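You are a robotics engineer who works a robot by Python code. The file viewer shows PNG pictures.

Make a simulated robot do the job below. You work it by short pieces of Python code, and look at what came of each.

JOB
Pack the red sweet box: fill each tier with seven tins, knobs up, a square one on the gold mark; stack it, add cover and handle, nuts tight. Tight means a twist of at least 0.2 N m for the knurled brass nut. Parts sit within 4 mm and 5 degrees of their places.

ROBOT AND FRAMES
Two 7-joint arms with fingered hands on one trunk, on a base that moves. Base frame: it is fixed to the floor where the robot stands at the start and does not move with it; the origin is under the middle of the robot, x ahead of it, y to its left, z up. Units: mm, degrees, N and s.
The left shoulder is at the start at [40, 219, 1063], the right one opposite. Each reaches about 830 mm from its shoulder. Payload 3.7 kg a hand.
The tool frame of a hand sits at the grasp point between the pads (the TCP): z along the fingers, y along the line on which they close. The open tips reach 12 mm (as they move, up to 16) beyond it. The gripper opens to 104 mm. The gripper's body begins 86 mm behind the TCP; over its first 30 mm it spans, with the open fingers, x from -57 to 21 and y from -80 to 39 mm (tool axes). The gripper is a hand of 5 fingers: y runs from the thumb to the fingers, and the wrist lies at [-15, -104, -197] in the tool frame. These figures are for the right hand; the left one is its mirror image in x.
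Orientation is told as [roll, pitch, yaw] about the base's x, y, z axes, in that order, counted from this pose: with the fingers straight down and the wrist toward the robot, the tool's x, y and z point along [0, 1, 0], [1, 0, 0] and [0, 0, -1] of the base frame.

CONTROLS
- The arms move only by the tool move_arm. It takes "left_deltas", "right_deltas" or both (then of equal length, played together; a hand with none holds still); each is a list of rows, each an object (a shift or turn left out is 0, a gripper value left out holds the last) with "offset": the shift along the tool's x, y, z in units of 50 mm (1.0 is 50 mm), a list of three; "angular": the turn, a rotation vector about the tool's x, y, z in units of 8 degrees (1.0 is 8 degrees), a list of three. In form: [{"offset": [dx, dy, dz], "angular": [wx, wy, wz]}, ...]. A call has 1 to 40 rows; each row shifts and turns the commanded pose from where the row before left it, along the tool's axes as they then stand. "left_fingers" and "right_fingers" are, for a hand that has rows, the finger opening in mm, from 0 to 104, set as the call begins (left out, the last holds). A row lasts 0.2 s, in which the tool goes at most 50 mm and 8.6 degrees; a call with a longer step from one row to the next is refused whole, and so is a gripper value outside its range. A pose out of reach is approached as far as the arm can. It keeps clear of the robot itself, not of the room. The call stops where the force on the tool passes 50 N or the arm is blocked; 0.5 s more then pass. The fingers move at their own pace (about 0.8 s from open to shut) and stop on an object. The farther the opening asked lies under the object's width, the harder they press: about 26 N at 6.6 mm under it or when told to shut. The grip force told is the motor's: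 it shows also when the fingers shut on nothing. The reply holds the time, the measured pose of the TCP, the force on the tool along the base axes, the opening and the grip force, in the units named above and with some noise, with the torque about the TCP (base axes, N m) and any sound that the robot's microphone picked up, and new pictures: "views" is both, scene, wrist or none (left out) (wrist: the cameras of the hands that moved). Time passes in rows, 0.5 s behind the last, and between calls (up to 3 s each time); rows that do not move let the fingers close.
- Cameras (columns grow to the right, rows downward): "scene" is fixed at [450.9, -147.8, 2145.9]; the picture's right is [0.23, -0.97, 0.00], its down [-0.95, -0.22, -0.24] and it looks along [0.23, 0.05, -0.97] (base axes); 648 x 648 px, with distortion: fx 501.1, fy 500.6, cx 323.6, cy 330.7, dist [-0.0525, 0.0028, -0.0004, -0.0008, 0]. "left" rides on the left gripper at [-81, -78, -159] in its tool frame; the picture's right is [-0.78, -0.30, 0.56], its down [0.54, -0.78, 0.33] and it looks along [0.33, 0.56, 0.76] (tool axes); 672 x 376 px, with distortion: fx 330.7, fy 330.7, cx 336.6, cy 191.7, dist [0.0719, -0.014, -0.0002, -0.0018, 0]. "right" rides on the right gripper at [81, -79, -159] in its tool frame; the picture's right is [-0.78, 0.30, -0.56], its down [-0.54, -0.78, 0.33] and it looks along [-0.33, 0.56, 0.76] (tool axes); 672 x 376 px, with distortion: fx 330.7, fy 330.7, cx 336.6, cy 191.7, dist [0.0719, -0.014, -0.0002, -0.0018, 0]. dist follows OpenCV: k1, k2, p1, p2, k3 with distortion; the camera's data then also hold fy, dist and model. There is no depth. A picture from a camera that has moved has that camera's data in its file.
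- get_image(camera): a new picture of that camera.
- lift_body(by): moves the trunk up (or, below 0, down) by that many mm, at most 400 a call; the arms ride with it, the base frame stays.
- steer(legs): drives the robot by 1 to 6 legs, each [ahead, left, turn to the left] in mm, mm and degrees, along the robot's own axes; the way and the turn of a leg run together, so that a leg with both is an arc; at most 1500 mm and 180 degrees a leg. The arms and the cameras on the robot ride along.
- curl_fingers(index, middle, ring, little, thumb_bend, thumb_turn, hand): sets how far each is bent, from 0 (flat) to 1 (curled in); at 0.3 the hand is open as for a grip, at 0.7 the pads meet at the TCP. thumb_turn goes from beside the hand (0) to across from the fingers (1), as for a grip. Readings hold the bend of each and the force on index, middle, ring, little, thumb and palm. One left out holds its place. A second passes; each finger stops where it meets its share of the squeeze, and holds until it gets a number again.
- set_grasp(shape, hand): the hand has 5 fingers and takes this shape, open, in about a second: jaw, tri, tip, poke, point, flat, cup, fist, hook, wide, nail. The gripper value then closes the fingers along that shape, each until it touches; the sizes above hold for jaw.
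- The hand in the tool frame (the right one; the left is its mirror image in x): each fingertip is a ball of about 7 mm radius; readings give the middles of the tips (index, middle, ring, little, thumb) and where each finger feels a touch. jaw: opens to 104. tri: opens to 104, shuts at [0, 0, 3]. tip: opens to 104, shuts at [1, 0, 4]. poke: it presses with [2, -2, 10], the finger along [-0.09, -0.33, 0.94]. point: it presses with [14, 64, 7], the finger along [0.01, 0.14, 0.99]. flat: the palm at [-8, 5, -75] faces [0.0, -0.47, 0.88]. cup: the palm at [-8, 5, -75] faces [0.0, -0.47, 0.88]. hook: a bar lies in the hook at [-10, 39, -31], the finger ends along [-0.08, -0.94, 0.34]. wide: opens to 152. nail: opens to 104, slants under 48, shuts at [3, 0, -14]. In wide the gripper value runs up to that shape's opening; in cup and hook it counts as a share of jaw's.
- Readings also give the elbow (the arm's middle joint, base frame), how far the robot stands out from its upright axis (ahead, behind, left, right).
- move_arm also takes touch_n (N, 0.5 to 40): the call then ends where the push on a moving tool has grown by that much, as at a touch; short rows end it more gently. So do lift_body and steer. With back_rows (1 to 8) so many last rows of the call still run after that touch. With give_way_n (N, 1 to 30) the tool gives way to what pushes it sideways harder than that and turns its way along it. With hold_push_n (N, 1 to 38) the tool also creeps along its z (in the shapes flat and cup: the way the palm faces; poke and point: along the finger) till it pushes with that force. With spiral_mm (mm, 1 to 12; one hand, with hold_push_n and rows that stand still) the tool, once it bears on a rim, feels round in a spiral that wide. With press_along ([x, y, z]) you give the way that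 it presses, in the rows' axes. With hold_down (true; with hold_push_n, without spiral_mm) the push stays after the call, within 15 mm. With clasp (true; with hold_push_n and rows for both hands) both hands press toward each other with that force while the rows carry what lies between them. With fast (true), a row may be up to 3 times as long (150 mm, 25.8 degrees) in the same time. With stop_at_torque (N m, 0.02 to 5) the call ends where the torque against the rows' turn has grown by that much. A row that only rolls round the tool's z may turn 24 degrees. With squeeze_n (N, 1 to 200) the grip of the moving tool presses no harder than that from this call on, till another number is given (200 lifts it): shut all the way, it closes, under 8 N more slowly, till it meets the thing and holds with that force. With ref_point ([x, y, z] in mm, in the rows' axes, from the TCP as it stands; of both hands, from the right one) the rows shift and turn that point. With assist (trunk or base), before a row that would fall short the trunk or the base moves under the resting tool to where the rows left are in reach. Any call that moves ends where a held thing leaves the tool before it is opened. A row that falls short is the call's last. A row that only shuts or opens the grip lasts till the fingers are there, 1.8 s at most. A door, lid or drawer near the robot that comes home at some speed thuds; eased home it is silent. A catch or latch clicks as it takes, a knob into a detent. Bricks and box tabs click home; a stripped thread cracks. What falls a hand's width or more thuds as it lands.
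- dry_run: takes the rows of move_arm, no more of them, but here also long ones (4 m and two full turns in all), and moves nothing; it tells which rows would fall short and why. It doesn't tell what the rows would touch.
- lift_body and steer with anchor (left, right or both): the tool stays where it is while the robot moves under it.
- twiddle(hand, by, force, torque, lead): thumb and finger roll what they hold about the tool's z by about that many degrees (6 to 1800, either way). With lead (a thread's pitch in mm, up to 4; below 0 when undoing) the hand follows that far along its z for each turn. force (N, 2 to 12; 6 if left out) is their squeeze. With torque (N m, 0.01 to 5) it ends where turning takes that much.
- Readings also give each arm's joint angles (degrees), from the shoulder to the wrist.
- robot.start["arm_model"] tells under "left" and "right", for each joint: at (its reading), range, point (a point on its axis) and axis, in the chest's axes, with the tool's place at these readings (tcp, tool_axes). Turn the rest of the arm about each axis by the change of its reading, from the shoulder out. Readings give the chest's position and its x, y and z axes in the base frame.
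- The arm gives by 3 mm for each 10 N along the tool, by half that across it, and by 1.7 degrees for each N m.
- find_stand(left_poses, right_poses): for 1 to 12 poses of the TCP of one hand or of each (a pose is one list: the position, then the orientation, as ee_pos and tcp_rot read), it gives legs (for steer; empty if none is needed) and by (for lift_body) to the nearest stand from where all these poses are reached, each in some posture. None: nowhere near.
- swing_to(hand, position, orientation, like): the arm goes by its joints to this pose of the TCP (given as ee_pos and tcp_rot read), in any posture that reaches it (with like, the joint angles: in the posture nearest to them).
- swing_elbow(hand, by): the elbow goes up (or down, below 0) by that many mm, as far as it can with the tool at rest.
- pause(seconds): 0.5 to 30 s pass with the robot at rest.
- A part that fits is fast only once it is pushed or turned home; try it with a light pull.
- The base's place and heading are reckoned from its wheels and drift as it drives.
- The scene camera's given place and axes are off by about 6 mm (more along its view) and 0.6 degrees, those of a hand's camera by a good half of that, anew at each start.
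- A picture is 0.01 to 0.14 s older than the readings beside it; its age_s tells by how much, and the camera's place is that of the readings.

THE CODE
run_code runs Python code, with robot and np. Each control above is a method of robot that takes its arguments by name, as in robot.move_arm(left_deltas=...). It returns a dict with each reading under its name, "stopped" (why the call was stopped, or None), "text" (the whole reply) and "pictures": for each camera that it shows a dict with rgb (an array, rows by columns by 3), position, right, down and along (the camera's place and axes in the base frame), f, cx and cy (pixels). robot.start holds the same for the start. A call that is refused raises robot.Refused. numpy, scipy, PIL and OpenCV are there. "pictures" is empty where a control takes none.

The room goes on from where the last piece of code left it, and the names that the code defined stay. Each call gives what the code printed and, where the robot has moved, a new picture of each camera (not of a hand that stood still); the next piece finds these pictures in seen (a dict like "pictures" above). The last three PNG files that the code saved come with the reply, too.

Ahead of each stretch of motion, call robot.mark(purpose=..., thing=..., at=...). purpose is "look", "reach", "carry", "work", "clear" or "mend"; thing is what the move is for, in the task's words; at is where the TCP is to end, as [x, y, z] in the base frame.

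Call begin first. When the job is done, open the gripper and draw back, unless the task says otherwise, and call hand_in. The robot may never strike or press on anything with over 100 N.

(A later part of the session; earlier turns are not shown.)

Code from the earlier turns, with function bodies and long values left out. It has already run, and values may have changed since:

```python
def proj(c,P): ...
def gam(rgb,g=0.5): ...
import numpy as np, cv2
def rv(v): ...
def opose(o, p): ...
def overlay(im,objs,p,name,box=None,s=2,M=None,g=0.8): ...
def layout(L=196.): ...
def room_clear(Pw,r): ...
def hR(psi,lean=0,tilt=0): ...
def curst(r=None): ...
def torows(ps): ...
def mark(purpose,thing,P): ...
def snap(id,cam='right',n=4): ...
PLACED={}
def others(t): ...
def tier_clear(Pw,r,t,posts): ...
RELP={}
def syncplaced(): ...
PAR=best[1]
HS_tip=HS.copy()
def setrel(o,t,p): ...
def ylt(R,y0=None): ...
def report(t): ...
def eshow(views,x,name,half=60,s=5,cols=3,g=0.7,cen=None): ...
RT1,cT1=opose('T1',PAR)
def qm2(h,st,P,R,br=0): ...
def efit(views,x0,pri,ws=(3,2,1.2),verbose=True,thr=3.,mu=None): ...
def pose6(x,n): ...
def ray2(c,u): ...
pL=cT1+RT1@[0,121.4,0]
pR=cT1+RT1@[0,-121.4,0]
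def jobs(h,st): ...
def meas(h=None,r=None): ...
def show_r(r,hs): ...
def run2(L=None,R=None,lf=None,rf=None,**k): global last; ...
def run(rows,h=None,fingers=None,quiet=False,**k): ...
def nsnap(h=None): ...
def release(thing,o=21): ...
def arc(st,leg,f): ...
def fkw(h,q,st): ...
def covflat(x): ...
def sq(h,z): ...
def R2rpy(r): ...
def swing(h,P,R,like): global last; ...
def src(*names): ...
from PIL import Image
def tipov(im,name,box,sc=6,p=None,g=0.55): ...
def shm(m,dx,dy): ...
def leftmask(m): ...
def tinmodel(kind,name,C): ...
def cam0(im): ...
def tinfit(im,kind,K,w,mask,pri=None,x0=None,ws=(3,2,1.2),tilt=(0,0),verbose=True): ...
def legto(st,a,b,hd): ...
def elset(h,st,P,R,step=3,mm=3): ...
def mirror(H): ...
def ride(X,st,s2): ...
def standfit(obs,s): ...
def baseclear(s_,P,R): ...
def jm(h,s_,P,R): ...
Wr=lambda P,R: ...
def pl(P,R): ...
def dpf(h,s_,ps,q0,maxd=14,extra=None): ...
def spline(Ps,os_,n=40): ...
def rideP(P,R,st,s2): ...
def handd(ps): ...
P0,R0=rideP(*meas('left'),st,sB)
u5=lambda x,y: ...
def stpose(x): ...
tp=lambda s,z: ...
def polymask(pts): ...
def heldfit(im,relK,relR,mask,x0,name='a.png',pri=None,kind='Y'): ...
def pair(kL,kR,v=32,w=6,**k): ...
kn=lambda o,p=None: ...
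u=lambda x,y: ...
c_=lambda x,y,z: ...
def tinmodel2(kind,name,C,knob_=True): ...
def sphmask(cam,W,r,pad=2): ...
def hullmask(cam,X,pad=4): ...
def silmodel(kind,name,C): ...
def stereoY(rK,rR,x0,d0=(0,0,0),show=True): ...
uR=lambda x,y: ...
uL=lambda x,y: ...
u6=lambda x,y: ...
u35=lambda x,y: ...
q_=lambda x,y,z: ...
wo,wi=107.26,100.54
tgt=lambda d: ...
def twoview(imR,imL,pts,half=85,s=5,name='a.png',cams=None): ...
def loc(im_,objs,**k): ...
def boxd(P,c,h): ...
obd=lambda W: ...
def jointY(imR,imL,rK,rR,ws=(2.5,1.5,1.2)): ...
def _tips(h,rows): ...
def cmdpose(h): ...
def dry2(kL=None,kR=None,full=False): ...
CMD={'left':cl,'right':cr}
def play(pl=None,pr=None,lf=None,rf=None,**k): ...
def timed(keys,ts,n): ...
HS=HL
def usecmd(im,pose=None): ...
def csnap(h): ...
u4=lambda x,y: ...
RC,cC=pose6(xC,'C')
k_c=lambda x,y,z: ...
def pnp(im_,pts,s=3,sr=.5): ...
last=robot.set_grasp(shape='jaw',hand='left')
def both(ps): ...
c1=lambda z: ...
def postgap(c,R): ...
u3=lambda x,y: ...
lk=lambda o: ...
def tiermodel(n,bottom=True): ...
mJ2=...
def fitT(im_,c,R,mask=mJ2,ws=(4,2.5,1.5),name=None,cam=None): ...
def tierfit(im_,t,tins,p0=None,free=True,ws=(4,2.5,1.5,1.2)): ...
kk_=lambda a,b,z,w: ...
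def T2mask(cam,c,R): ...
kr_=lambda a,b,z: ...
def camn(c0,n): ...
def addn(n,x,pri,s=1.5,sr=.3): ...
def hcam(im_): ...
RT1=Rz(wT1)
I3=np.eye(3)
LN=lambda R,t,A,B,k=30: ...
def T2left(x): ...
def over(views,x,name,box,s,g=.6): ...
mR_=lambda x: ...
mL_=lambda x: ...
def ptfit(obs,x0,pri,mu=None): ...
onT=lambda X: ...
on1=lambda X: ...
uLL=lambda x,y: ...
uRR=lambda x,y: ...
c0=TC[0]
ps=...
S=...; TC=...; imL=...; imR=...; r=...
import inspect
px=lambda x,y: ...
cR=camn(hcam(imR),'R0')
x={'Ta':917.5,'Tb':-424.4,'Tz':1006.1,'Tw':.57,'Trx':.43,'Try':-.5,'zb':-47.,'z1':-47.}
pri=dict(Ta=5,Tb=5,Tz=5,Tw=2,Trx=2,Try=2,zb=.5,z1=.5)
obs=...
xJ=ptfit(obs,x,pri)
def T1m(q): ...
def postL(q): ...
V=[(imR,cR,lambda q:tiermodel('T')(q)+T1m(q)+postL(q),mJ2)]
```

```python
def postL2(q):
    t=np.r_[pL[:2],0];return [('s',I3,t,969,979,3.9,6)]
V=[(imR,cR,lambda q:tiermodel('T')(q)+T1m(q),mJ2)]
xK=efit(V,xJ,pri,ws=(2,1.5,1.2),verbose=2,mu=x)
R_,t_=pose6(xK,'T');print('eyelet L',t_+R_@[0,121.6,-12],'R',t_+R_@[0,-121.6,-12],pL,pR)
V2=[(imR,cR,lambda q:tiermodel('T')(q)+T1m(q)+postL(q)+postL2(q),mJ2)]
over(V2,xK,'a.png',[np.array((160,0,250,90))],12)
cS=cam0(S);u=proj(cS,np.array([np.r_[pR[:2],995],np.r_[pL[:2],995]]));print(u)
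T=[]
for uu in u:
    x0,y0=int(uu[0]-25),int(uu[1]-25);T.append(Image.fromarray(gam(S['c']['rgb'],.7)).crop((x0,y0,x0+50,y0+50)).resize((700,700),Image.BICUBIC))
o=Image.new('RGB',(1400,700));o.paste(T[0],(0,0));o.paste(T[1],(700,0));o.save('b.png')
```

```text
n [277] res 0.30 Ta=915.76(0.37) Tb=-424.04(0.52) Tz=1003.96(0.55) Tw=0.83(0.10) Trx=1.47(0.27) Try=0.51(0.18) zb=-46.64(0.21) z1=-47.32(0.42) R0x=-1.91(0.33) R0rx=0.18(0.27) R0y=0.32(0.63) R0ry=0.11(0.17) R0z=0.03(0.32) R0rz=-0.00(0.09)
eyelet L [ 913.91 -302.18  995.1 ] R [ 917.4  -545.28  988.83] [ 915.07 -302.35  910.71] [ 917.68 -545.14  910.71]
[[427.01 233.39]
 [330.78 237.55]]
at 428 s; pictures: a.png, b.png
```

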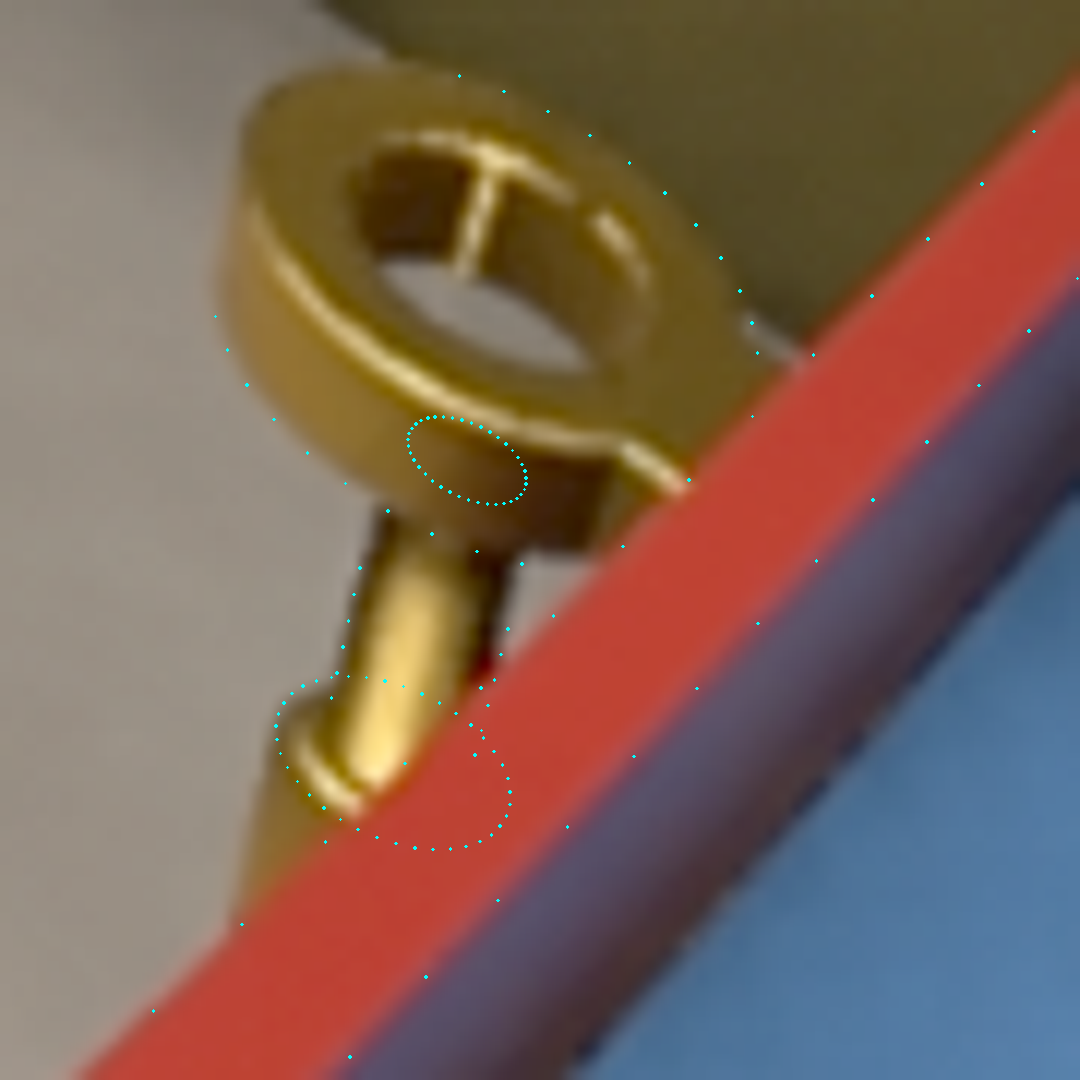

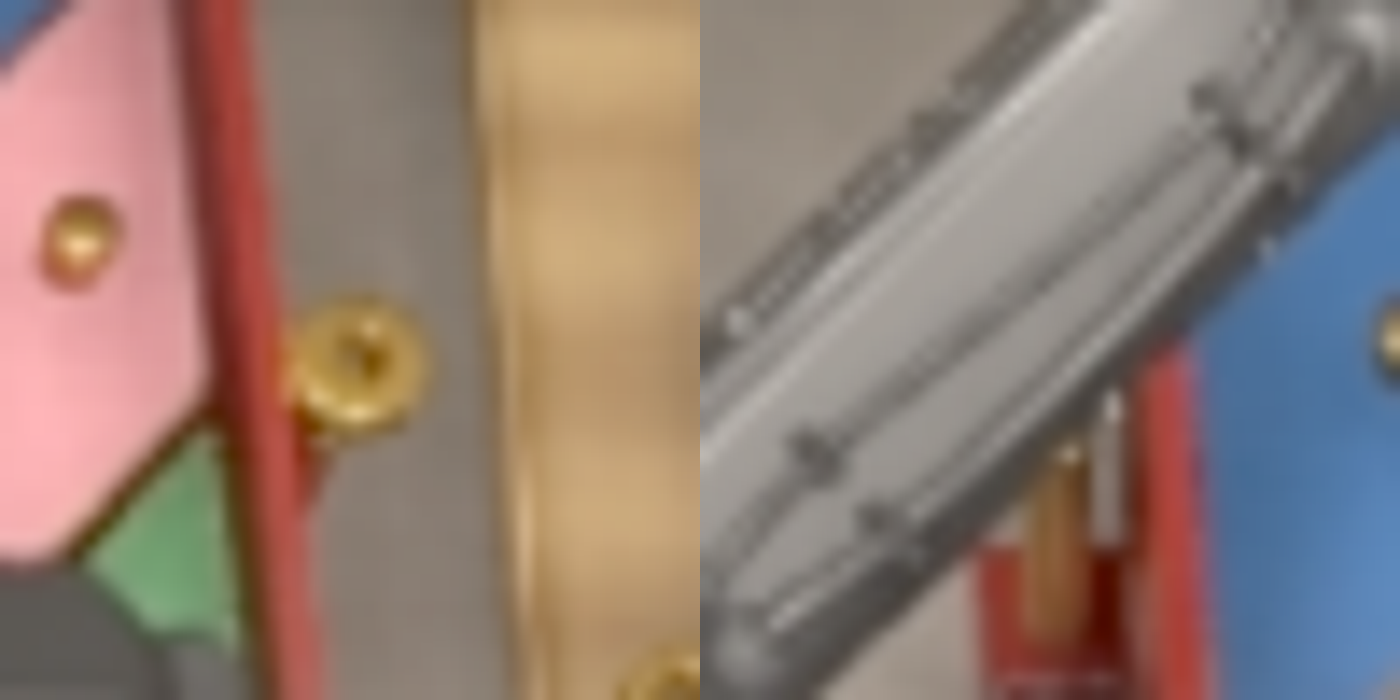

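```python
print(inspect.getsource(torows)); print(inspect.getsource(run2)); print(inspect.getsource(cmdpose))
c0,R0=TC
dz=np.cumsum([0,1.5,2,2,2.5,3,3.5,4,4,4,4,4,3.5,3,2.5,2,1.5,1.5,1.5,1.5])
print(dz)
ps=[]
for d in dz:
    u=min(1,d/12.);u2=min(1,d/25.)
    ps.append((c0+[.5*u,.2*u,-d],rv([-1.1*u2,0,-.15*u])@R0))
pl,pr=both(ps);print(pl[0][0]-CMD['left'][0],pr[0][0]-CMD['right'][0],np.abs(pl[0][1]-CMD['left'][1]).max())
mark('carry','upper tier',pr[-1][0])
r=play(pl,pr,touch_n=3)
print(r['text'][:1500])
```

```text
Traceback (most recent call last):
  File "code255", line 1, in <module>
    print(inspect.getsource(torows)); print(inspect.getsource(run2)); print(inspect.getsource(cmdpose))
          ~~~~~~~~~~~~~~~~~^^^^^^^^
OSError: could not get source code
at 428 s; pictures: none, as the robot has not moved
```

```python
c0,R0=TC
dz=np.cumsum([0,1.5,2,2,2.5,3,3.5,4,4,4,4,4,3.5,3,2.5,2,1.5,1.5,1.5,1.5])
print(dz)
ps=[]
for d in dz:
    u=min(1,d/12.);u2=min(1,d/25.)
    ps.append((c0+[.5*u,.2*u,-d],rv([-1.1*u2,0,-.15*u])@R0))
pl,pr=both(ps);e_=(pl[0][0]-CMD['left'][0],pr[0][0]-CMD['right'][0],np.abs(pl[0][1]-CMD['left'][1]).max());print(e_)
assert np.abs(e_[0]).max()<.3 and np.abs(e_[1]).max()<.3
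mark('carry','upper tier',pr[-1][0])
r=play(pl,pr,touch_n=3)
print(r['text'][:1800])
```

```text
[ 0.   1.5  3.5  5.5  8.  11.  14.5 18.5 22.5 26.5 30.5 34.5 38.  41.  43.5 45.5 47.  48.5 50.  51.5]
(array([0., 0., 0.]), array([0., 0., 0.]), np.float64(0.0))
L t=432.2 P [1023.62 -405.77  950.7 ] ylt [ 0.54 -9.8   0.2 ] F [-1.0, 1.1, -3.8] M [0.01, 0.0, -0.38] open 0.0 grip 22.1 [7.7, 5.3, 3.0, 6.8, 22.1, 0.0] q [81, 39, -76, 56, 56, -62, 56] elb [ 698. -159. 1134.]
R t=432.2 P [ 816.58 -436.8   952.7 ] ylt [ 0.59  4.19 -3.81] F [-0.6, -2.7, -3.2] M [-0.17, -0.06, 0.23] open 0.0 grip 22.5 [8.2, 3.6, 3.5, 6.6, 19.0, 0.0] q [84, -12, -87, 62, 56, -59, 50] elb [ 460. -648. 1140.]
  STOP: stopped in row 18 (left hand): the force on the tool changed by as much as was asked; the commanded pose now lies on the row's line, as far along as the tool got
    left meas-cmd [ 0.49  0.06 -1.15] cmd-goal [-0.34  0.22  6.42]
    right meas-cmd [ 1.82 -0.55  0.15] cmd-goal [-1.28  0.35  5.6 ]
clock: 432.2
left_ee_pos: [1102.9, -93.0, 950.7]
left_tcp_rot: [-9.8, 0.2, 17.2]
left_force: [-1.0, 1.1, -3.8]
left_moment: [0.01, 0.0, -0.38]
left_opening: 0.0
left_grasp_force: 22.1
left_shape: jaw
left_bend: [0.7, 0.7, 0.7, 0.71, 0.69, 1.0]
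left_finger forces: [7.7, 5.3, 3.0, 6.8, 22.1, 0.0]
left_fingertips: [[-6.1, 5.7, 3.7], [12.0, 7.0, 4.4], [26.8, 6.6, 1.5], [43.5, 4.6, -12.9], [-1.0, -10.7, 3.2]]
left_touch: [[-6.3, 1.9, 3.7], [12.1, 2.3, 3.8], [26.9, 1.3, 0.5], [42.6, 1.7, -12.7], [-0.4, -5.4, 3.4]]
left_joint angles: [80.7, 39.4, -75.6, 56.2, 55.8, -62.3, 56.2]
left_elbow: [720.3, 49.4, 1134.1]
right_ee_pos: [913.5, -182.2, 952.7]
right_tcp_rot: [4.2, -3.8, 17.0]
right_force: [-0.6, -2.7, -3.2]
right_moment: [-0.17, -0.06, 0.23]
right_opening: 0.0
right_grasp_force: 22.5
right_shape: jaw
right_bend: [0.7, 0.7, 0.7, 0.71, 0.7, 1.0]
right_finger forces: [8.2, 3.6, 3.5, 6.6, 19.0, 0.0]
right_fingertips: [[4.6, 5.9, 4.3], [-11.5, 6.8, 3.8], [-27.1, 7.4, -1.3], [-42.5, 4.0, -11.8], [-0.4, -10.4, 2.5]]
right_touch: [[4.9, 2.3, 4.2], [-10.5, 2.1, 2.8], [-26.5, 2.0, -1.0], [-43.1, 3.2, -8.0], [-0.9, -5.0, 4.7]]
right_joint angles: [84.1, -11.5, -87.0, 61.7, 55.8, -58.6, 49.8]
right_elbow: [632.2, -487.1, 1140.3]
left joints allow a turn about the tool's z of: [60.0, -40.0]
right joints allow a turn about the tool's z of: [30.0, -60.0]
trunk travel left (down, up): [-409.0, 62.0]
robot x, y, heading: [330.7, -265.3, -14.8]
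stands out: [735.0, 336.0, 477.0, 280.0]
chest position: [337.7, -263.2, 1171.9]
chest axes: [[0.9669, -0.2552, -0.0042], [0.2552, 0.9669, -0.0026], [0.0047, 0.0015, 1.0]]
stopped in row 18 (left hand): the force on the tool changed by as much as was asked; the commanded pose now lies on the row's line, as far along as the tool got
at 432 s; pictures: scene, right, left
```

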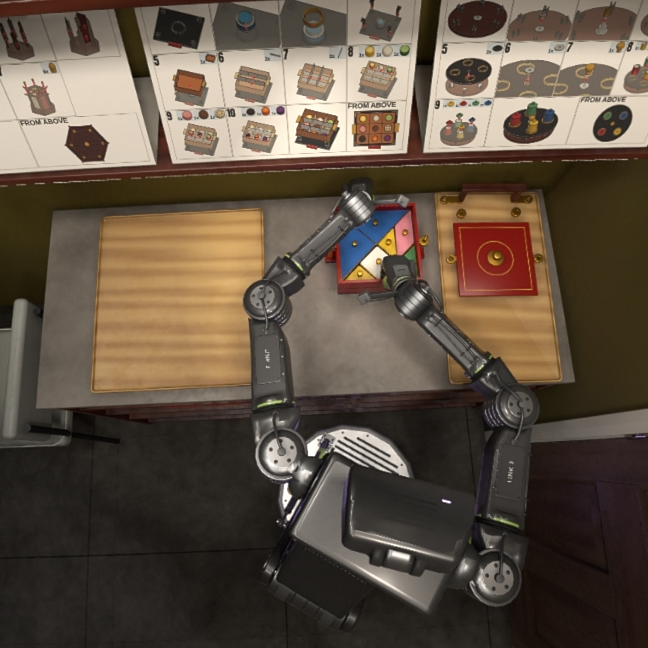

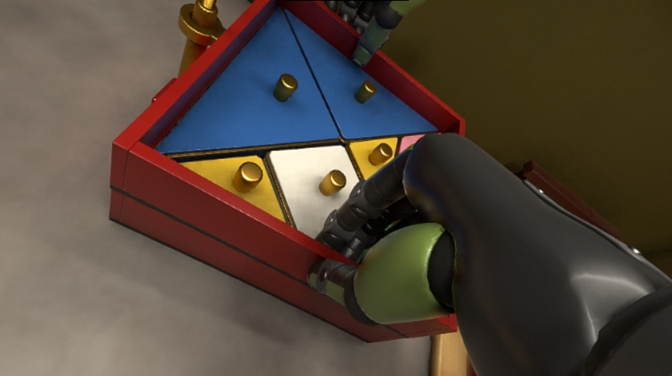

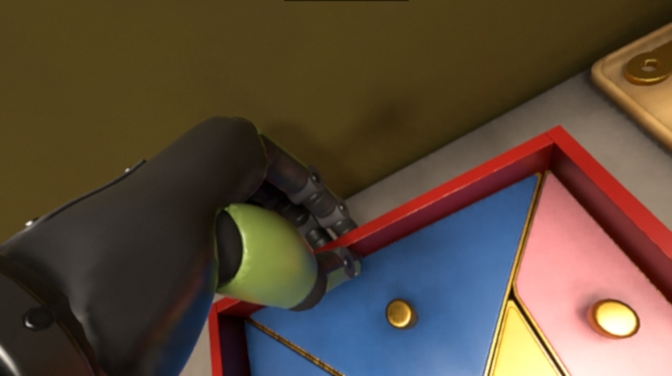

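```python
imR=csnap('right');imL=csnap('left');S=snap('Sx6','scene',4)
cR=camn(hcam(imR),'R0')
x=dict(xK);x.update(Tz=958.5,Trx=.4,Tw=.62,Ta=916.3,Tb=-423.8,Try=.2)
mu=dict(x)
for k in ['R0x','R0y','R0z']: x[k]=0;mu[k]=0
def T1b(q):
    L=lambda A,B,k=30:LN(RT1,cT1,A,B,k)
    return [L((-wo,wo-4,q['z1']),(-wo,-wo+4,q['z1'])),L((-wo,wo,-3),(-wo,wo,-43),10)]
V=[(imR,cR,lambda q:tiermodel('T')(q)+T1b(q),mJ2)]
xM=efit(V,x,pri,ws=(4,2.5,1.5,1.2),verbose=2,mu=mu)
eshow(V,xM,'a.png',190,4.2,1,0.6)
```

```text
n [201] res 0.28 Ta=915.61(0.82) Tb=-423.32(0.50) Tz=957.92(1.79) Tw=0.72(0.13) Trx=0.34(0.33) Try=0.01(0.41) zb=-46.57(0.21) z1=-47.28(0.50) R0x=-1.39(0.79) R0rx=0.10(0.32) R0y=0.28(0.61) R0ry=0.20(0.41) R0z=-0.34(1.76) R0rz=0.02(0.12)
at 432 s; pictures: a.png
```

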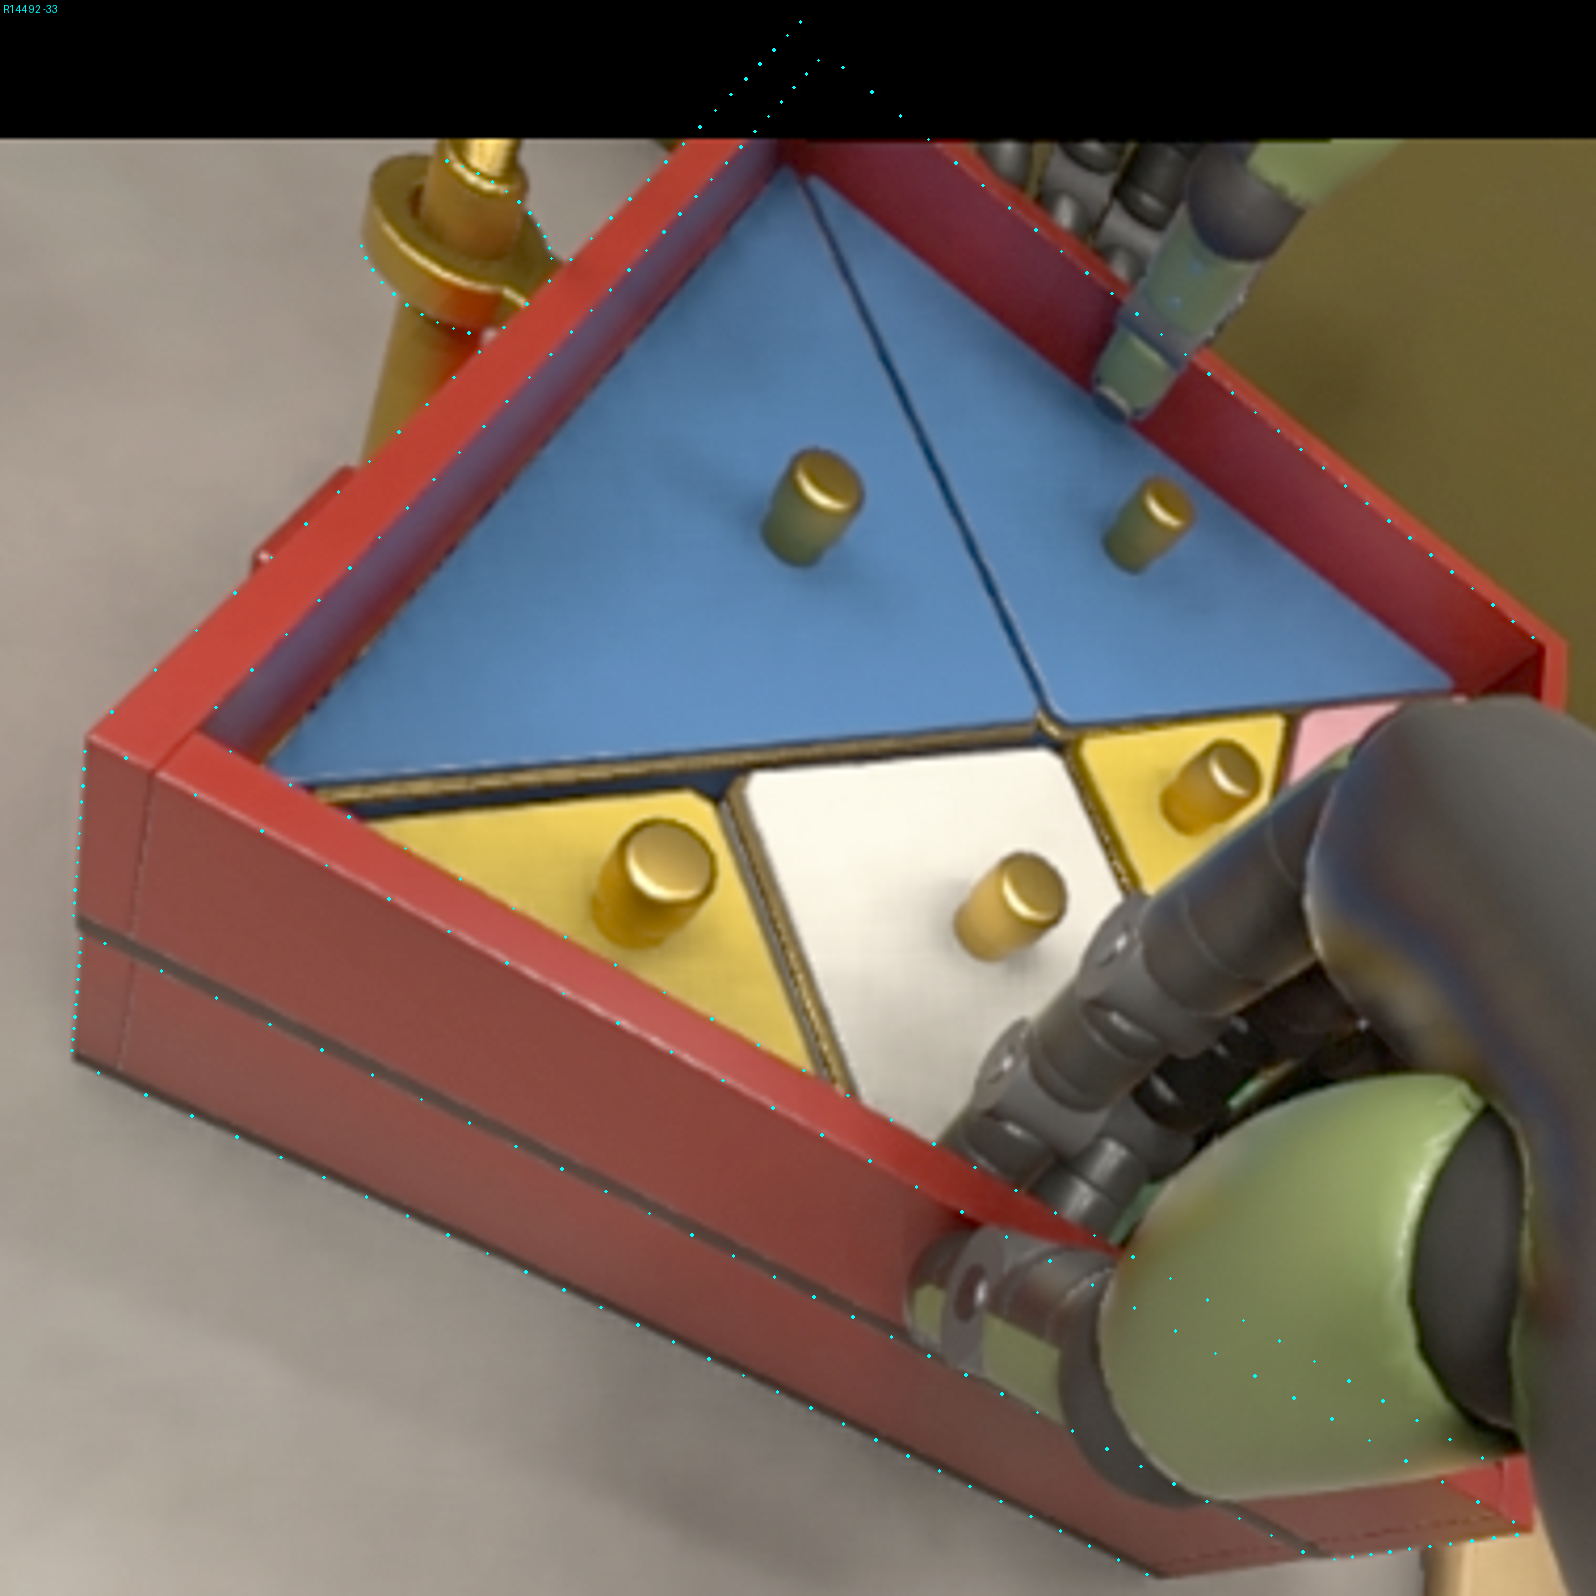

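```python
print({k:round(PAR[k],2) for k in PAR if k.startswith('T2') or k.startswith('T1') or k in('DT2','DT1','th')})
print(PLACED);print({k:np.round(v[1:],1).tolist() for k,v in RELP.items() if v[0]=='T2'})
print(layout(199.6))
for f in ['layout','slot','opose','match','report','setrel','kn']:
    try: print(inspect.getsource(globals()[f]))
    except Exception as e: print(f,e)
```

```text
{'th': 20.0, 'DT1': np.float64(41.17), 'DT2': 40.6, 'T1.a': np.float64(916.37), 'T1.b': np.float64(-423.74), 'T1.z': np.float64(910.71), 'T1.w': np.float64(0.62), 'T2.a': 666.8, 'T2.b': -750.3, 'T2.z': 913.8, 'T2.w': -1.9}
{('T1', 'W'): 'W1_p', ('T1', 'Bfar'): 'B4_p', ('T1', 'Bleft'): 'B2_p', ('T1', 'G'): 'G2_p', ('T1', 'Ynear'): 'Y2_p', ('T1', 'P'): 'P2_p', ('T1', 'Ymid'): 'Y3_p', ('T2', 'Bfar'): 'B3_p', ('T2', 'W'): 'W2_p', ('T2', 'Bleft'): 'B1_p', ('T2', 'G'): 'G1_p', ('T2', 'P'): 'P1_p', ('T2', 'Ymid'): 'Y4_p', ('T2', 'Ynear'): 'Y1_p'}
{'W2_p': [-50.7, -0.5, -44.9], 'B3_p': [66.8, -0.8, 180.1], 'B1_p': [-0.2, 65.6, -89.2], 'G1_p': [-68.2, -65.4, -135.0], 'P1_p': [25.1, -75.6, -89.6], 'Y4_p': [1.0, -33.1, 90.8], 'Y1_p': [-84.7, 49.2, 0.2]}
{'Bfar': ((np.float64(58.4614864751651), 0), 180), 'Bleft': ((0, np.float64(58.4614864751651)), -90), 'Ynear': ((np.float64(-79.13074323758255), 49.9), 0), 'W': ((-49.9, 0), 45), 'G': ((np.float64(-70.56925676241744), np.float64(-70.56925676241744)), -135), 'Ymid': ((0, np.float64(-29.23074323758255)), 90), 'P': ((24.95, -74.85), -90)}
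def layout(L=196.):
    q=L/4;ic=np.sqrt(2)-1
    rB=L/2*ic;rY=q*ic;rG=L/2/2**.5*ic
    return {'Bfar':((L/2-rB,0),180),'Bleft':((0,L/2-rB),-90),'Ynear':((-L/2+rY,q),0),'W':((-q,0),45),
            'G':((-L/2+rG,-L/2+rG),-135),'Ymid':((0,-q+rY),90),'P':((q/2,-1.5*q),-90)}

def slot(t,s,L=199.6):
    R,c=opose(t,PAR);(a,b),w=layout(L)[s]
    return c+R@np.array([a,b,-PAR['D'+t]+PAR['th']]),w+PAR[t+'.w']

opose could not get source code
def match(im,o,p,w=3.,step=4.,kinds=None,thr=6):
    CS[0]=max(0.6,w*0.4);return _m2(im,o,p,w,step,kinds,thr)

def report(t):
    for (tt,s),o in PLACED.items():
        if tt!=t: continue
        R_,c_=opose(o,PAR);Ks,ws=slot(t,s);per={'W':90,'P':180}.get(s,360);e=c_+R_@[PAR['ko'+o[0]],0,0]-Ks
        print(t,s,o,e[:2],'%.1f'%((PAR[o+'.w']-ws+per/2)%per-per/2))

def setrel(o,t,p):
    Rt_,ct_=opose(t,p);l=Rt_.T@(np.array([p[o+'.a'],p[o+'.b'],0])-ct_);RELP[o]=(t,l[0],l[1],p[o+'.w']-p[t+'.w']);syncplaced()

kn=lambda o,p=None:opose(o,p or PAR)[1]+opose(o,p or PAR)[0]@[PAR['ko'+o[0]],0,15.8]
at 432 s; pictures: none, as the robot has not moved
```

```python
PAR.update({'T2.a':916.0,'T2.b':-423.5,'T2.z':957.5,'T2.w':.68});syncplaced()
o2=others('T2');print(o2)
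p0=dict(PAR)
for o,d in dict(B1_p=2.7,Y4_p=2.5,P1_p=3.4,B3_p=.9,W2_p=1,Y1_p=0,G1_p=1).items(): p0[o+'.a']+=d
pA,MA=tierfit(imR,'T2',['B3_p','W2_p','B1_p','Y4_p','Y1_p'],p0)
pB,MB=tierfit(imL,'T2',['B3_p','Y4_p','P1_p','B1_p'],p0)
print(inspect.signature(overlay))
```

```text
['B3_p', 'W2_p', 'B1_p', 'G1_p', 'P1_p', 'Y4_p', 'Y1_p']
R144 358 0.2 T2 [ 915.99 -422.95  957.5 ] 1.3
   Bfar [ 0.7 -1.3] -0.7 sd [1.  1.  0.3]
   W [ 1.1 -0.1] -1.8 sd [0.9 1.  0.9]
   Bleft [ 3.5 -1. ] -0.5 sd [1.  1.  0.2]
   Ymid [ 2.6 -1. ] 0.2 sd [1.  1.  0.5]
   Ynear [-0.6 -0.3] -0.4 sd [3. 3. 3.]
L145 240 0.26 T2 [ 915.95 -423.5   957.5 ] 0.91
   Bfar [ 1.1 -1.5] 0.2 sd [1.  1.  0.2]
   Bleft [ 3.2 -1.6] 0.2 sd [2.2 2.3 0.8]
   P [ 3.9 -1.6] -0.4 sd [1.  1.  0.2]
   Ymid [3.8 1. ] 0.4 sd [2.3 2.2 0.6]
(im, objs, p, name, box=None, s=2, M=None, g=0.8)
at 432 s; pictures: none, as the robot has not moved
```

```python
print(HS_tip.round(0).tolist())
print(curst(),len(HS),)
for h,st in [('left',(245,-560,-58,1170)),('right',(245,-470,35,1170)),('left',(245,-424,0,1170)),('right',(245,-424,0,1170))]:
    try: print(h,st,{k:round(float(v)) for k,v in jobs(h,st).items()})
    except Exception as e: print(e)
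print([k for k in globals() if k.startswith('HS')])
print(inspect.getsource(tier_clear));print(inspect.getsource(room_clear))
```

```text
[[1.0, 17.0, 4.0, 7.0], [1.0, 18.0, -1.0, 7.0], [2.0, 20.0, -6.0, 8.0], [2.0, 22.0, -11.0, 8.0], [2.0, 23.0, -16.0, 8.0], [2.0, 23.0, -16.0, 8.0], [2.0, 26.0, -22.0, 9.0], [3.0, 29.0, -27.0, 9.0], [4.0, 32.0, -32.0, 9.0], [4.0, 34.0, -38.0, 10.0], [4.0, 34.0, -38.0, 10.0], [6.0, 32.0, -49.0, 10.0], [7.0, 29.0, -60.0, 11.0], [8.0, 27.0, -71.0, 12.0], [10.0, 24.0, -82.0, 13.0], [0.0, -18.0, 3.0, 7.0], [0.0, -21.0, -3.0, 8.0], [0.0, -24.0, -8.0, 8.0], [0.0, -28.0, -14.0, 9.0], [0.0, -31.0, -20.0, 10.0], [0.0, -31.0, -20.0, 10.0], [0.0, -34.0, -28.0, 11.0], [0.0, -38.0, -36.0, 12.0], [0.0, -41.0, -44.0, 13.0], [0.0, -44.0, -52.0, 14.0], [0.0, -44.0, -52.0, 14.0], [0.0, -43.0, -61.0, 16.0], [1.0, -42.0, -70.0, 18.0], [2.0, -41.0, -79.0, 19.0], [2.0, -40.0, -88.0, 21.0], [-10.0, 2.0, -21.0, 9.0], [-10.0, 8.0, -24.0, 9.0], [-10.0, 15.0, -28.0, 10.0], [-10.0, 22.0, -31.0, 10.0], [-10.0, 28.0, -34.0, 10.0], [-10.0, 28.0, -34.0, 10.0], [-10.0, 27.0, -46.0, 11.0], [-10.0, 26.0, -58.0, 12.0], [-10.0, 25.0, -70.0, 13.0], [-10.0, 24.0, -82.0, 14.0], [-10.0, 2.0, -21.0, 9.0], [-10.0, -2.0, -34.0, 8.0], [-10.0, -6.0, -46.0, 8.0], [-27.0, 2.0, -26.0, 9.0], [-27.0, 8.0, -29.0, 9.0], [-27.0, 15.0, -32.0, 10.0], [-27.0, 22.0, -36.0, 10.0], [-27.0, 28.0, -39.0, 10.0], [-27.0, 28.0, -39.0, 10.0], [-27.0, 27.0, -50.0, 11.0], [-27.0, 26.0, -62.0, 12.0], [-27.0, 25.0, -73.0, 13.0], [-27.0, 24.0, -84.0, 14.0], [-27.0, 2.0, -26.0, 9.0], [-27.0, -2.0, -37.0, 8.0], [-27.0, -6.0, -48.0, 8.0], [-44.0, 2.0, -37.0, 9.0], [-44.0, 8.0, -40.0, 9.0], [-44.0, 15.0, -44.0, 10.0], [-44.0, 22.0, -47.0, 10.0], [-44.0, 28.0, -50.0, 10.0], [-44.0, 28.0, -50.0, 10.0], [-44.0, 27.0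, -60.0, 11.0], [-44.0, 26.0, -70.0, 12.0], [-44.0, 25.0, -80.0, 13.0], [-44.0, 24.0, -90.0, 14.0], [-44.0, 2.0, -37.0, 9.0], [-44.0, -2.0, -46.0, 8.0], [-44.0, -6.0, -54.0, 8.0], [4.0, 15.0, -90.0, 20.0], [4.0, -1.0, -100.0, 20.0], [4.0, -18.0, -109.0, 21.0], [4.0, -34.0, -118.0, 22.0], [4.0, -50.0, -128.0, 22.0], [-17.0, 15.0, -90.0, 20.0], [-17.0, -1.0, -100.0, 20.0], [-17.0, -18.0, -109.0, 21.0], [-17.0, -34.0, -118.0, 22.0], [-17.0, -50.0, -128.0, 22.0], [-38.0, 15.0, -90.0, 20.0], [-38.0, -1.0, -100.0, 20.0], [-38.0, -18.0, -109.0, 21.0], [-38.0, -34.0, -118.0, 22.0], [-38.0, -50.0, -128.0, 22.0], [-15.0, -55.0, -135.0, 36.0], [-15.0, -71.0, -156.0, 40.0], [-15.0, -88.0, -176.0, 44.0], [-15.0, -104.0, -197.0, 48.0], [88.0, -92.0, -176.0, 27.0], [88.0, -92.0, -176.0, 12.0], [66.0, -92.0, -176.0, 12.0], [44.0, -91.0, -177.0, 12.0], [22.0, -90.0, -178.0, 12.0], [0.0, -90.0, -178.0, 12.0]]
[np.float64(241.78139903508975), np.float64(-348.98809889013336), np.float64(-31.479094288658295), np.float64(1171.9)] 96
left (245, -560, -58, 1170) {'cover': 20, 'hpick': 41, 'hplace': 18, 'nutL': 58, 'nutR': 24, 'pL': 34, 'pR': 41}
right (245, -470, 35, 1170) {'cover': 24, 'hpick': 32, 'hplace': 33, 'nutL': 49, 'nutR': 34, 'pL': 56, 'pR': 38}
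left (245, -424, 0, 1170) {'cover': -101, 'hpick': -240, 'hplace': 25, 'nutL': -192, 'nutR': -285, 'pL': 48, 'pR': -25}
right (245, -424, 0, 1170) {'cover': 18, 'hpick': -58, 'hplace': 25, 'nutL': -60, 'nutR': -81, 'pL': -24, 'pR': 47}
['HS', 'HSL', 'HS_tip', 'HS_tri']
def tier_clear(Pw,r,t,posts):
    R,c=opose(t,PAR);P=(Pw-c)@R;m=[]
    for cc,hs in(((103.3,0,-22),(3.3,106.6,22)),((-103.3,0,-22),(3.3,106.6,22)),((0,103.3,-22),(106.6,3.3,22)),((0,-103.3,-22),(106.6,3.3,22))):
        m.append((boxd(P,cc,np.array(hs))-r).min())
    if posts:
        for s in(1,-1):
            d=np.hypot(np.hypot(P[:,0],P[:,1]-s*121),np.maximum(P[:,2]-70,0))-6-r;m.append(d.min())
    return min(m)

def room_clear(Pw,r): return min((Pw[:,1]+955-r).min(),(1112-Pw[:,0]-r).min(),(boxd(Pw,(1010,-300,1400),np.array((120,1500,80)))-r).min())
at 432 s; pictures: none, as the robot has not moved
```

```python
import time;t0=time.time()
def jobs2(st):
    h='right';o={}
    best=lambda Ps,Rs,h=h:max(min(qm2(h,st,np.array(P,float),R)[0] for P in Ps) for R in Rs)
    o['cover']=best([cC+[0,0,18],cC+[0,0,140],cT1+[0,0,120],cT1+[0,0,74]],[hR(p,0,-12) for p in(0,15)])
    o['hpick']=best([(1076,-756,936),(1050,-756,1080)],[hR(-1,0,-18)])
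    o['hplace']=min(best([cT1+[0,0,160],cT1+[0,0,128]],[hR(0,0,t)]) for t in(0,-18))
    o['nutL']=best([(1030,-675.4,878)],[hR(p) for p in (-25,0,25)]);o['nutR']=best([(1030,-833,878)],[hR(p) for p in (-25,0,25)])
    o['pL45']=best([pL+[0,0,66],pL+[0,0,110]],[hR(45)]);o['pR']=best([pR+[0,0,66],pR+[0,0,110]],[hR(p) for p in (0,25)])
    o['LpL']=best([pL+[0,0,66],pL+[0,0,110]],[hR(p) for p in (-20,0,20)],'left')
    return o
for hd in(10,15,20,25):
    for b in(-470,-500,-530):
        st=(250,b,hd,1150);print(st,{k:round(float(v)) for k,v in jobs2(st).items()})
print(time.time()-t0)
```

```text
(250, -470, 10, 1150) {'cover': 10, 'hpick': 8, 'hplace': 34, 'nutL': 2, 'nutR': -29, 'pL45': 1, 'pR': 46, 'LpL': 34}
(250, -500, 10, 1150) {'cover': 6, 'hpick': 11, 'hplace': 29, 'nutL': 2, 'nutR': -24, 'pL45': -30, 'pR': 45, 'LpL': 38}
(250, -530, 10, 1150) {'cover': 4, 'hpick': 14, 'hplace': 22, 'nutL': 0, 'nutR': -4, 'pL45': -46, 'pR': 43, 'LpL': 41}
(250, -470, 15, 1150) {'cover': 13, 'hpick': 24, 'hplace': 41, 'nutL': 20, 'nutR': 3, 'pL45': 20, 'pR': 44, 'LpL': 22}
(250, -500, 15, 1150) {'cover': 9, 'hpick': 28, 'hplace': 37, 'nutL': 20, 'nutR': 8, 'pL45': 5, 'pR': 40, 'LpL': 23}
(250, -530, 15, 1150) {'cover': 6, 'hpick': 28, 'hplace': 32, 'nutL': 19, 'nutR': 13, 'pL45': -27, 'pR': 39, 'LpL': 22}
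(250, -470, 20, 1150) {'cover': 16, 'hpick': 33, 'hplace': 40, 'nutL': 37, 'nutR': 17, 'pL45': 38, 'pR': 40, 'LpL': 3}
(250, -500, 20, 1150) {'cover': 13, 'hpick': 28, 'hplace': 39, 'nutL': 37, 'nutR': 24, 'pL45': 24, 'pR': 37, 'LpL': 4}
(250, -530, 20, 1150) {'cover': 8, 'hpick': 26, 'hplace': 39, 'nutL': 35, 'nutR': 29, 'pL45': 8, 'pR': 36, 'LpL': 3}
(250, -470, 25, 1150) {'cover': 18, 'hpick': 31, 'hplace': 38, 'nutL': 50, 'nutR': 31, 'pL45': 48, 'pR': 37, 'LpL': -32}
(250, -500, 25, 1150) {'cover': 13, 'hpick': 30, 'hplace': 37, 'nutL': 47, 'nutR': 32, 'pL45': 42, 'pR': 34, 'LpL': -31}
(250, -530, 25, 1150) {'cover': 10, 'hpick': 26, 'hplace': 37, 'nutL': 42, 'nutR': 32, 'pL45': 27, 'pR': 33, 'LpL': -32}
0.4232640266418457
at 432 s; pictures: none, as the robot has not moved
```

```python
def hs_jaw(op):
    "right hand; mirror for the left"
    d=op/2+7-17.;out=[]
    ch=HS_tip[:15].copy();f=np.clip((ch[:,2]+82)/86,0,1)
    for x0,x1,dz in((6,10,0),(-11,-10,0),(-27,-27,-4),(-42,-44,-14)):
        c=ch.copy();c[:,0]=x1+(x0-x1)*f;c[:,1]+=d*f;c[:,2]+=dz*(.5+.5*f);out.append(c)
    th=HS_tip[15:30].copy();th[:,1]-=d*np.clip((th[:,2]+88)/91,0,1);out.append(th);out.append(HS_tip[69:])
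    return np.concatenate(out)
print({k:round(PAR[k],2) for k in PAR if k[0] in 'k' })
for o in ['B3_p','W2_p','B1_p']: setrel(o,'T2',pA)
setrel('P1_p','T2',pB)
pm=dict(pA);setrel('Y4_p','T2',pA)
report('T2')
def clr2(H,P,R,skip=None):
    W=H[:,:3]@R.T+P;r_=H[:,3];Rt_,ct_=opose('T2',PAR);o={'wall':tier_clear(W,r_,'T2',False),'post':min((np.hypot(np.linalg.norm(W[:,:2]-p[:2],axis=1),np.maximum(W[:,2]-989,0))-6-r_).min() for p in(pL,pR)),'room':room_clear(W,r_)}
    ins=(np.abs((W-ct_)@Rt_)[:,:2]<101).all(1);o['lid']=(W[ins,2]-r_[ins]-(ct_[2]-20.6)).min() if ins.any() else 99
    o['knob']=min((np.hypot(np.linalg.norm(W[:,:2]-kn(t)[:2],axis=1),np.maximum(W[:,2]-kn(t)[2],0))-6.5-r_).min() for t in others('T2') if t!=skip)
    return {k:round(float(v),1) for k,v in o.items()}
st=curst();HJ=mirror(hs_jaw(24))
def npose(o,psi,lean,tilt,yk=2.,h=11.):
    R=hR(psi,lean,tilt);K=kn(o)-[0,0,15.8];return K+[0,0,h]-R@np.array([2.5,yk,4.]),R
for o in ['P1_p','Y4_p','B1_p','G1_p']:
    for ang in [(0,0,-8),(0,6,-8),(0,12,-8),(0,6,0)]:
        P,R=npose(o,*ang);print(o,ang,P,clr2(HJ,P,R,o),round(qm2('left',st,P,R)[0]))
print(ylt(CMD['left'][1]),ylt(CMD['right'][1]))
```

```text
{'kr': np.float64(7.05), 'kh': np.float64(15.81), 'koB': np.float64(8.25), 'koG': np.float64(5.74), 'koY': np.float64(4.42), 'koW': 0.0, 'koP': 0.0, 'kr2': np.float64(5.77)}
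T2 Bfar B3_p [ 0.73 -1.31] -0.7
T2 W W2_p [ 1.09 -0.05] -1.8
T2 Bleft B1_p [ 3.5  -0.94] -0.5
T2 G G1_p [-1.75  1.12] 0.0
T2 P P1_p [ 3.94 -1.52] -0.4
T2 Ymid Y4_p [ 2.6  -0.97] 0.2
T2 Ynear Y1_p [-1.12 -0.66] 0.2
P1_p (0, 0, -8) [ 943.24 -502.07  951.58] {'wall': 7.0, 'post': 28.5, 'room': 129.4, 'lid': 2.0, 'knob': 26.9} 44
P1_p (0, 6, -8) [ 943.24 -502.44  951.3 ] {'wall': 5.5, 'post': 25.6, 'room': 129.4, 'lid': 1.7, 'knob': 29.9} 40
P1_p (0, 12, -8) [ 943.24 -502.78  950.98] {'wall': 4.1, 'post': 21.2, 'room': 129.4, 'lid': 1.5, 'knob': 33.4} 39
P1_p (0, 6, 0) [ 943.78 -502.48  951.62] {'wall': 5.2, 'post': 22.8, 'room': 123.2, 'lid': 3.1, 'knob': 28.3} 41
Y4_p (0, 0, -8) [ 916.41 -456.2   951.58] {'wall': 48.4, 'post': 69.1, 'room': 156.2, 'lid': 2.0, 'knob': 21.8} 41
Y4_p (0, 6, -8) [ 916.41 -456.57  951.3 ] {'wall': 48.0, 'post': 62.3, 'room': 156.2, 'lid': 1.7, 'knob': 23.1} 38
Y4_p (0, 12, -8) [ 916.41 -456.91  950.98] {'wall': 47.3, 'post': 54.9, 'room': 156.2, 'lid': 1.5, 'knob': 21.1} 35
Y4_p (0, 6, 0) [ 916.94 -456.6   951.62] {'wall': 50.3, 'post': 64.5, 'room': 139.5, 'lid': 3.1, 'knob': 22.1} 39
B1_p (0, 0, -8) [ 916.27 -368.48  951.58] {'wall': 0.4, 'post': 17.5, 'room': 156.3, 'lid': 2.0, 'knob': 30.0} 41
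B1_p (0, 6, -8) [ 916.27 -368.85  951.3 ] {'wall': 4.8, 'post': 19.0, 'room': 156.3, 'lid': 1.7, 'knob': 29.3} 39
B1_p (0, 12, -8) [ 916.27 -369.19  950.98] {'wall': 9.3, 'post': 20.9, 'room': 156.3, 'lid': 1.5, 'knob': 28.8} 36
B1_p (0, 6, 0) [ 916.8  -368.89  951.62] {'wall': 2.8, 'post': 20.1, 'room': 139.5, 'lid': 3.1, 'knob': 36.3} 39
G1_p (0, 0, -8) [ 841.99 -496.28  951.58] {'wall': -8.2, 'post': 46.1, 'room': 211.0, 'lid': 2.0, 'knob': 19.7} 34
G1_p (0, 6, -8) [ 841.99 -496.65  951.3 ] {'wall': -8.2, 'post': 43.0, 'room': 210.8, 'lid': 1.7, 'knob': 22.9} 32
G1_p (0, 12, -8) [ 841.99 -496.99  950.98] {'wall': -8.2, 'post': 40.1, 'room': 212.1, 'lid': 1.5, 'knob': 26.7} 29
G1_p (0, 6, 0) [ 842.53 -496.68  951.62] {'wall': -5.7, 'post': 38.4, 'room': 180.4, 'lid': 3.1, 'knob': 21.4} 34
[ 0.75 -9.72  0.03] [ 0.76  4.21 -3.98]
at 432 s; pictures: none, as the robot has not moved
```

```python
ANG=(0,6,-4)
Pp,Rp=npose('P1_p',*ANG,yk=1.,h=11.5)
PL,RL=CMD['left'];PR,RR=CMD['right']
kL=[(PL,RL),(PL,RL),(PL+[0,0,16],RL),(PL+[-4,-4,34],hR(.5,-7,-1)),(PL*.45+Pp*.55+[0,0,38],hR(0,1,-3)),(Pp+[0,0,22],Rp)]
kR=[(PR,RR),(PR,RR),(PR+[0,0,16],RR),(PR+[-6,-2,40],RR),(np.array([745,-510,1025.]),hR(-6,2,-8)),(np.array([640,-620,1050.]),hR(-20,0,-12))]
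pl=timed(kL,[0,2,4,6,11,17],17);pr=timed(kR,[0,2,4,6,11,17],17)
HR_=hs_jaw(24)
print('L',[min(clr2(HJ,*p).values()) for p in pl]);print('R',[min(clr2(HR_,*p).values()) for p in pr])
for h,p in(('left',pl),('right',pr)):
    v,Q=dpf(h,st,p,np.array(last[h+'_joint angles']));print(h,round(v),Q[-1].round())
dd=[np.min(np.linalg.norm((HJ[:,:3]@a[1].T+a[0])[:,None]-(HR_[:,:3]@b[1].T+b[0])[None],axis=2)-HJ[:,3][:,None]-HR_[:,3][None]) for a,b in zip(pl,pr)];print(np.round(dd))
t_=dry2(pl,pr);print(t_)
print(max(np.linalg.norm(a[0]-b[0]) for a,b in zip(pr[:-1],pr[1:])))
```

```text
L [5.0, 5.0, 5.0, 5.2, 7.2, 15.4, 21.2, 20.6, 20.1, 21.2, 23.6, 27.1, 30.5, 22.9, 15.8, 12.6, 12.7, 12.9]
R [5.2, 5.2, 5.2, 7.0, 8.6, 17.7, 26.7, 33.2, 40.4, 49.2, 60.9, 73.5, 89.0, 99.0, 99.0, 99.0, 99.0, 99.0]
left 40 [  97.   23. -106.   62.   61.  -73.   75.  699. -246. 1204.]
right 11 [ 118.   26. -111.  119.   57.  -66.   93.  318. -799. 1305.]
[ 91.  91.  91.  92.  91.  88.  82.  76.  74.  74.  76.  80.  88. 100. 116. 129. 137. 141.]
every row is in reach
34.00674636459061
at 432 s; pictures: scene
```

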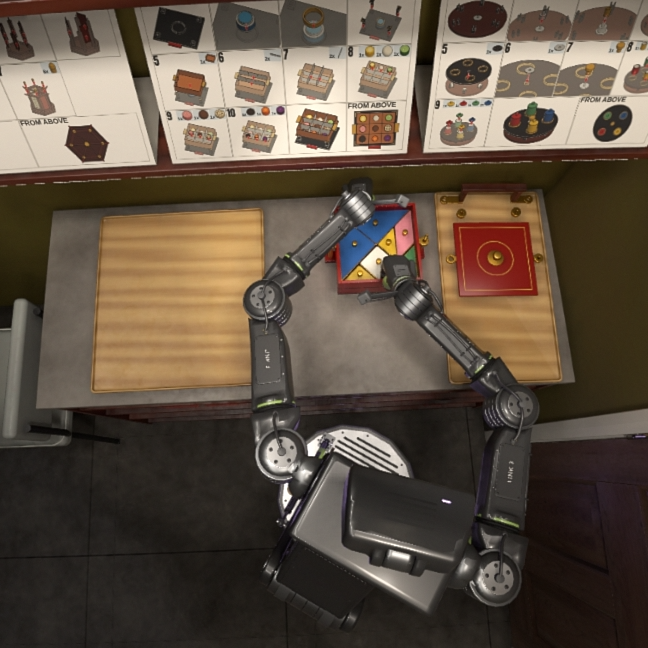

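```python
kR=[(PR,RR),(PR,RR),(PR+[0,0,16],RR),(PR+[-6,-2,40],RR),(np.array([765,-505,1020.]),hR(-5,2,-7)),(np.array([700,-615,1040.]),hR(-15,0,-10))]
pr=timed(kR,[0,2,4,6,11,17],17)
v,Q=dpf('right',st,pr,np.array(last['right_joint angles']));print(round(v),Q[-1].round())
dd=[np.min(np.linalg.norm((HJ[:,:3]@a[1].T+a[0])[:,None]-(HR_[:,:3]@b[1].T+b[0])[None],axis=2)-HJ[:,3][:,None]-HR_[:,3][None]) for a,b in zip(pl,pr)];print(np.round(dd))
t_=dry2(pl,pr);print(t_);assert t_.startswith('every row') and min(dd)>45
mark('clear','upper tier',pr[-1][0])
r=play(pl[:7],pr[:7],lf=24,rf=24) if 0 else None
mark('clear','upper tier',pl[-1][0])
r=play(pl,pr,lf=24,rf=24)
imL=csnap('left');imR=csnap('right');S=snap('Sx7','scene',4)
print(last['left_fingertips'])
```

```text
11 [ 114.   20. -111.  104.   61.  -57.   82.  351. -782. 1292.]
[91. 91. 91. 92. 91. 88. 82. 76. 71. 67. 65. 65. 67. 72. 79. 82. 84. 85.]
every row is in reach
L t=437.5 P [ 945.19 -502.62  974.5 ] ylt [ 0.09  5.79 -3.82] F [-0.1, -0.7, 0.3] M [-0.01, 0.01, 0.02] open 25.0 grip 0.1 [0.1, 0.0, 0.1, 0.0, 0.0, 0.0] q [86, 24, -83, 62, 44, -82, 68] elb [ 697. -242. 1154.]
R t=437.5 P [ 700.2 -615.3 1039.3] ylt [-15.03  -0.2   -9.9 ] F [0.0, -0.1, -0.1] M [0.01, -0.01, 0.02] open 24.1 grip 0.0 [0.0, 0.0, 0.0, 0.0, 0.1, 0.0] q [93, 23, -86, 104, 51, -75, 69] elb [ 356. -804. 1191.]
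    left meas-cmd [ 0.69 -0.16  0.46] cmd-goal [0. 0. 0.]
    right meas-cmd [ 0.2 -0.3 -0.7] cmd-goal [0. 0. 0.]
[[-5.7, 18.9, 3.7], [11.0, 18.9, 3.1], [26.9, 18.8, -0.6], [41.9, 21.3, -12.0], [-0.2, -20.5, 3.0]]
at 438 s; pictures: scene, right, left
```

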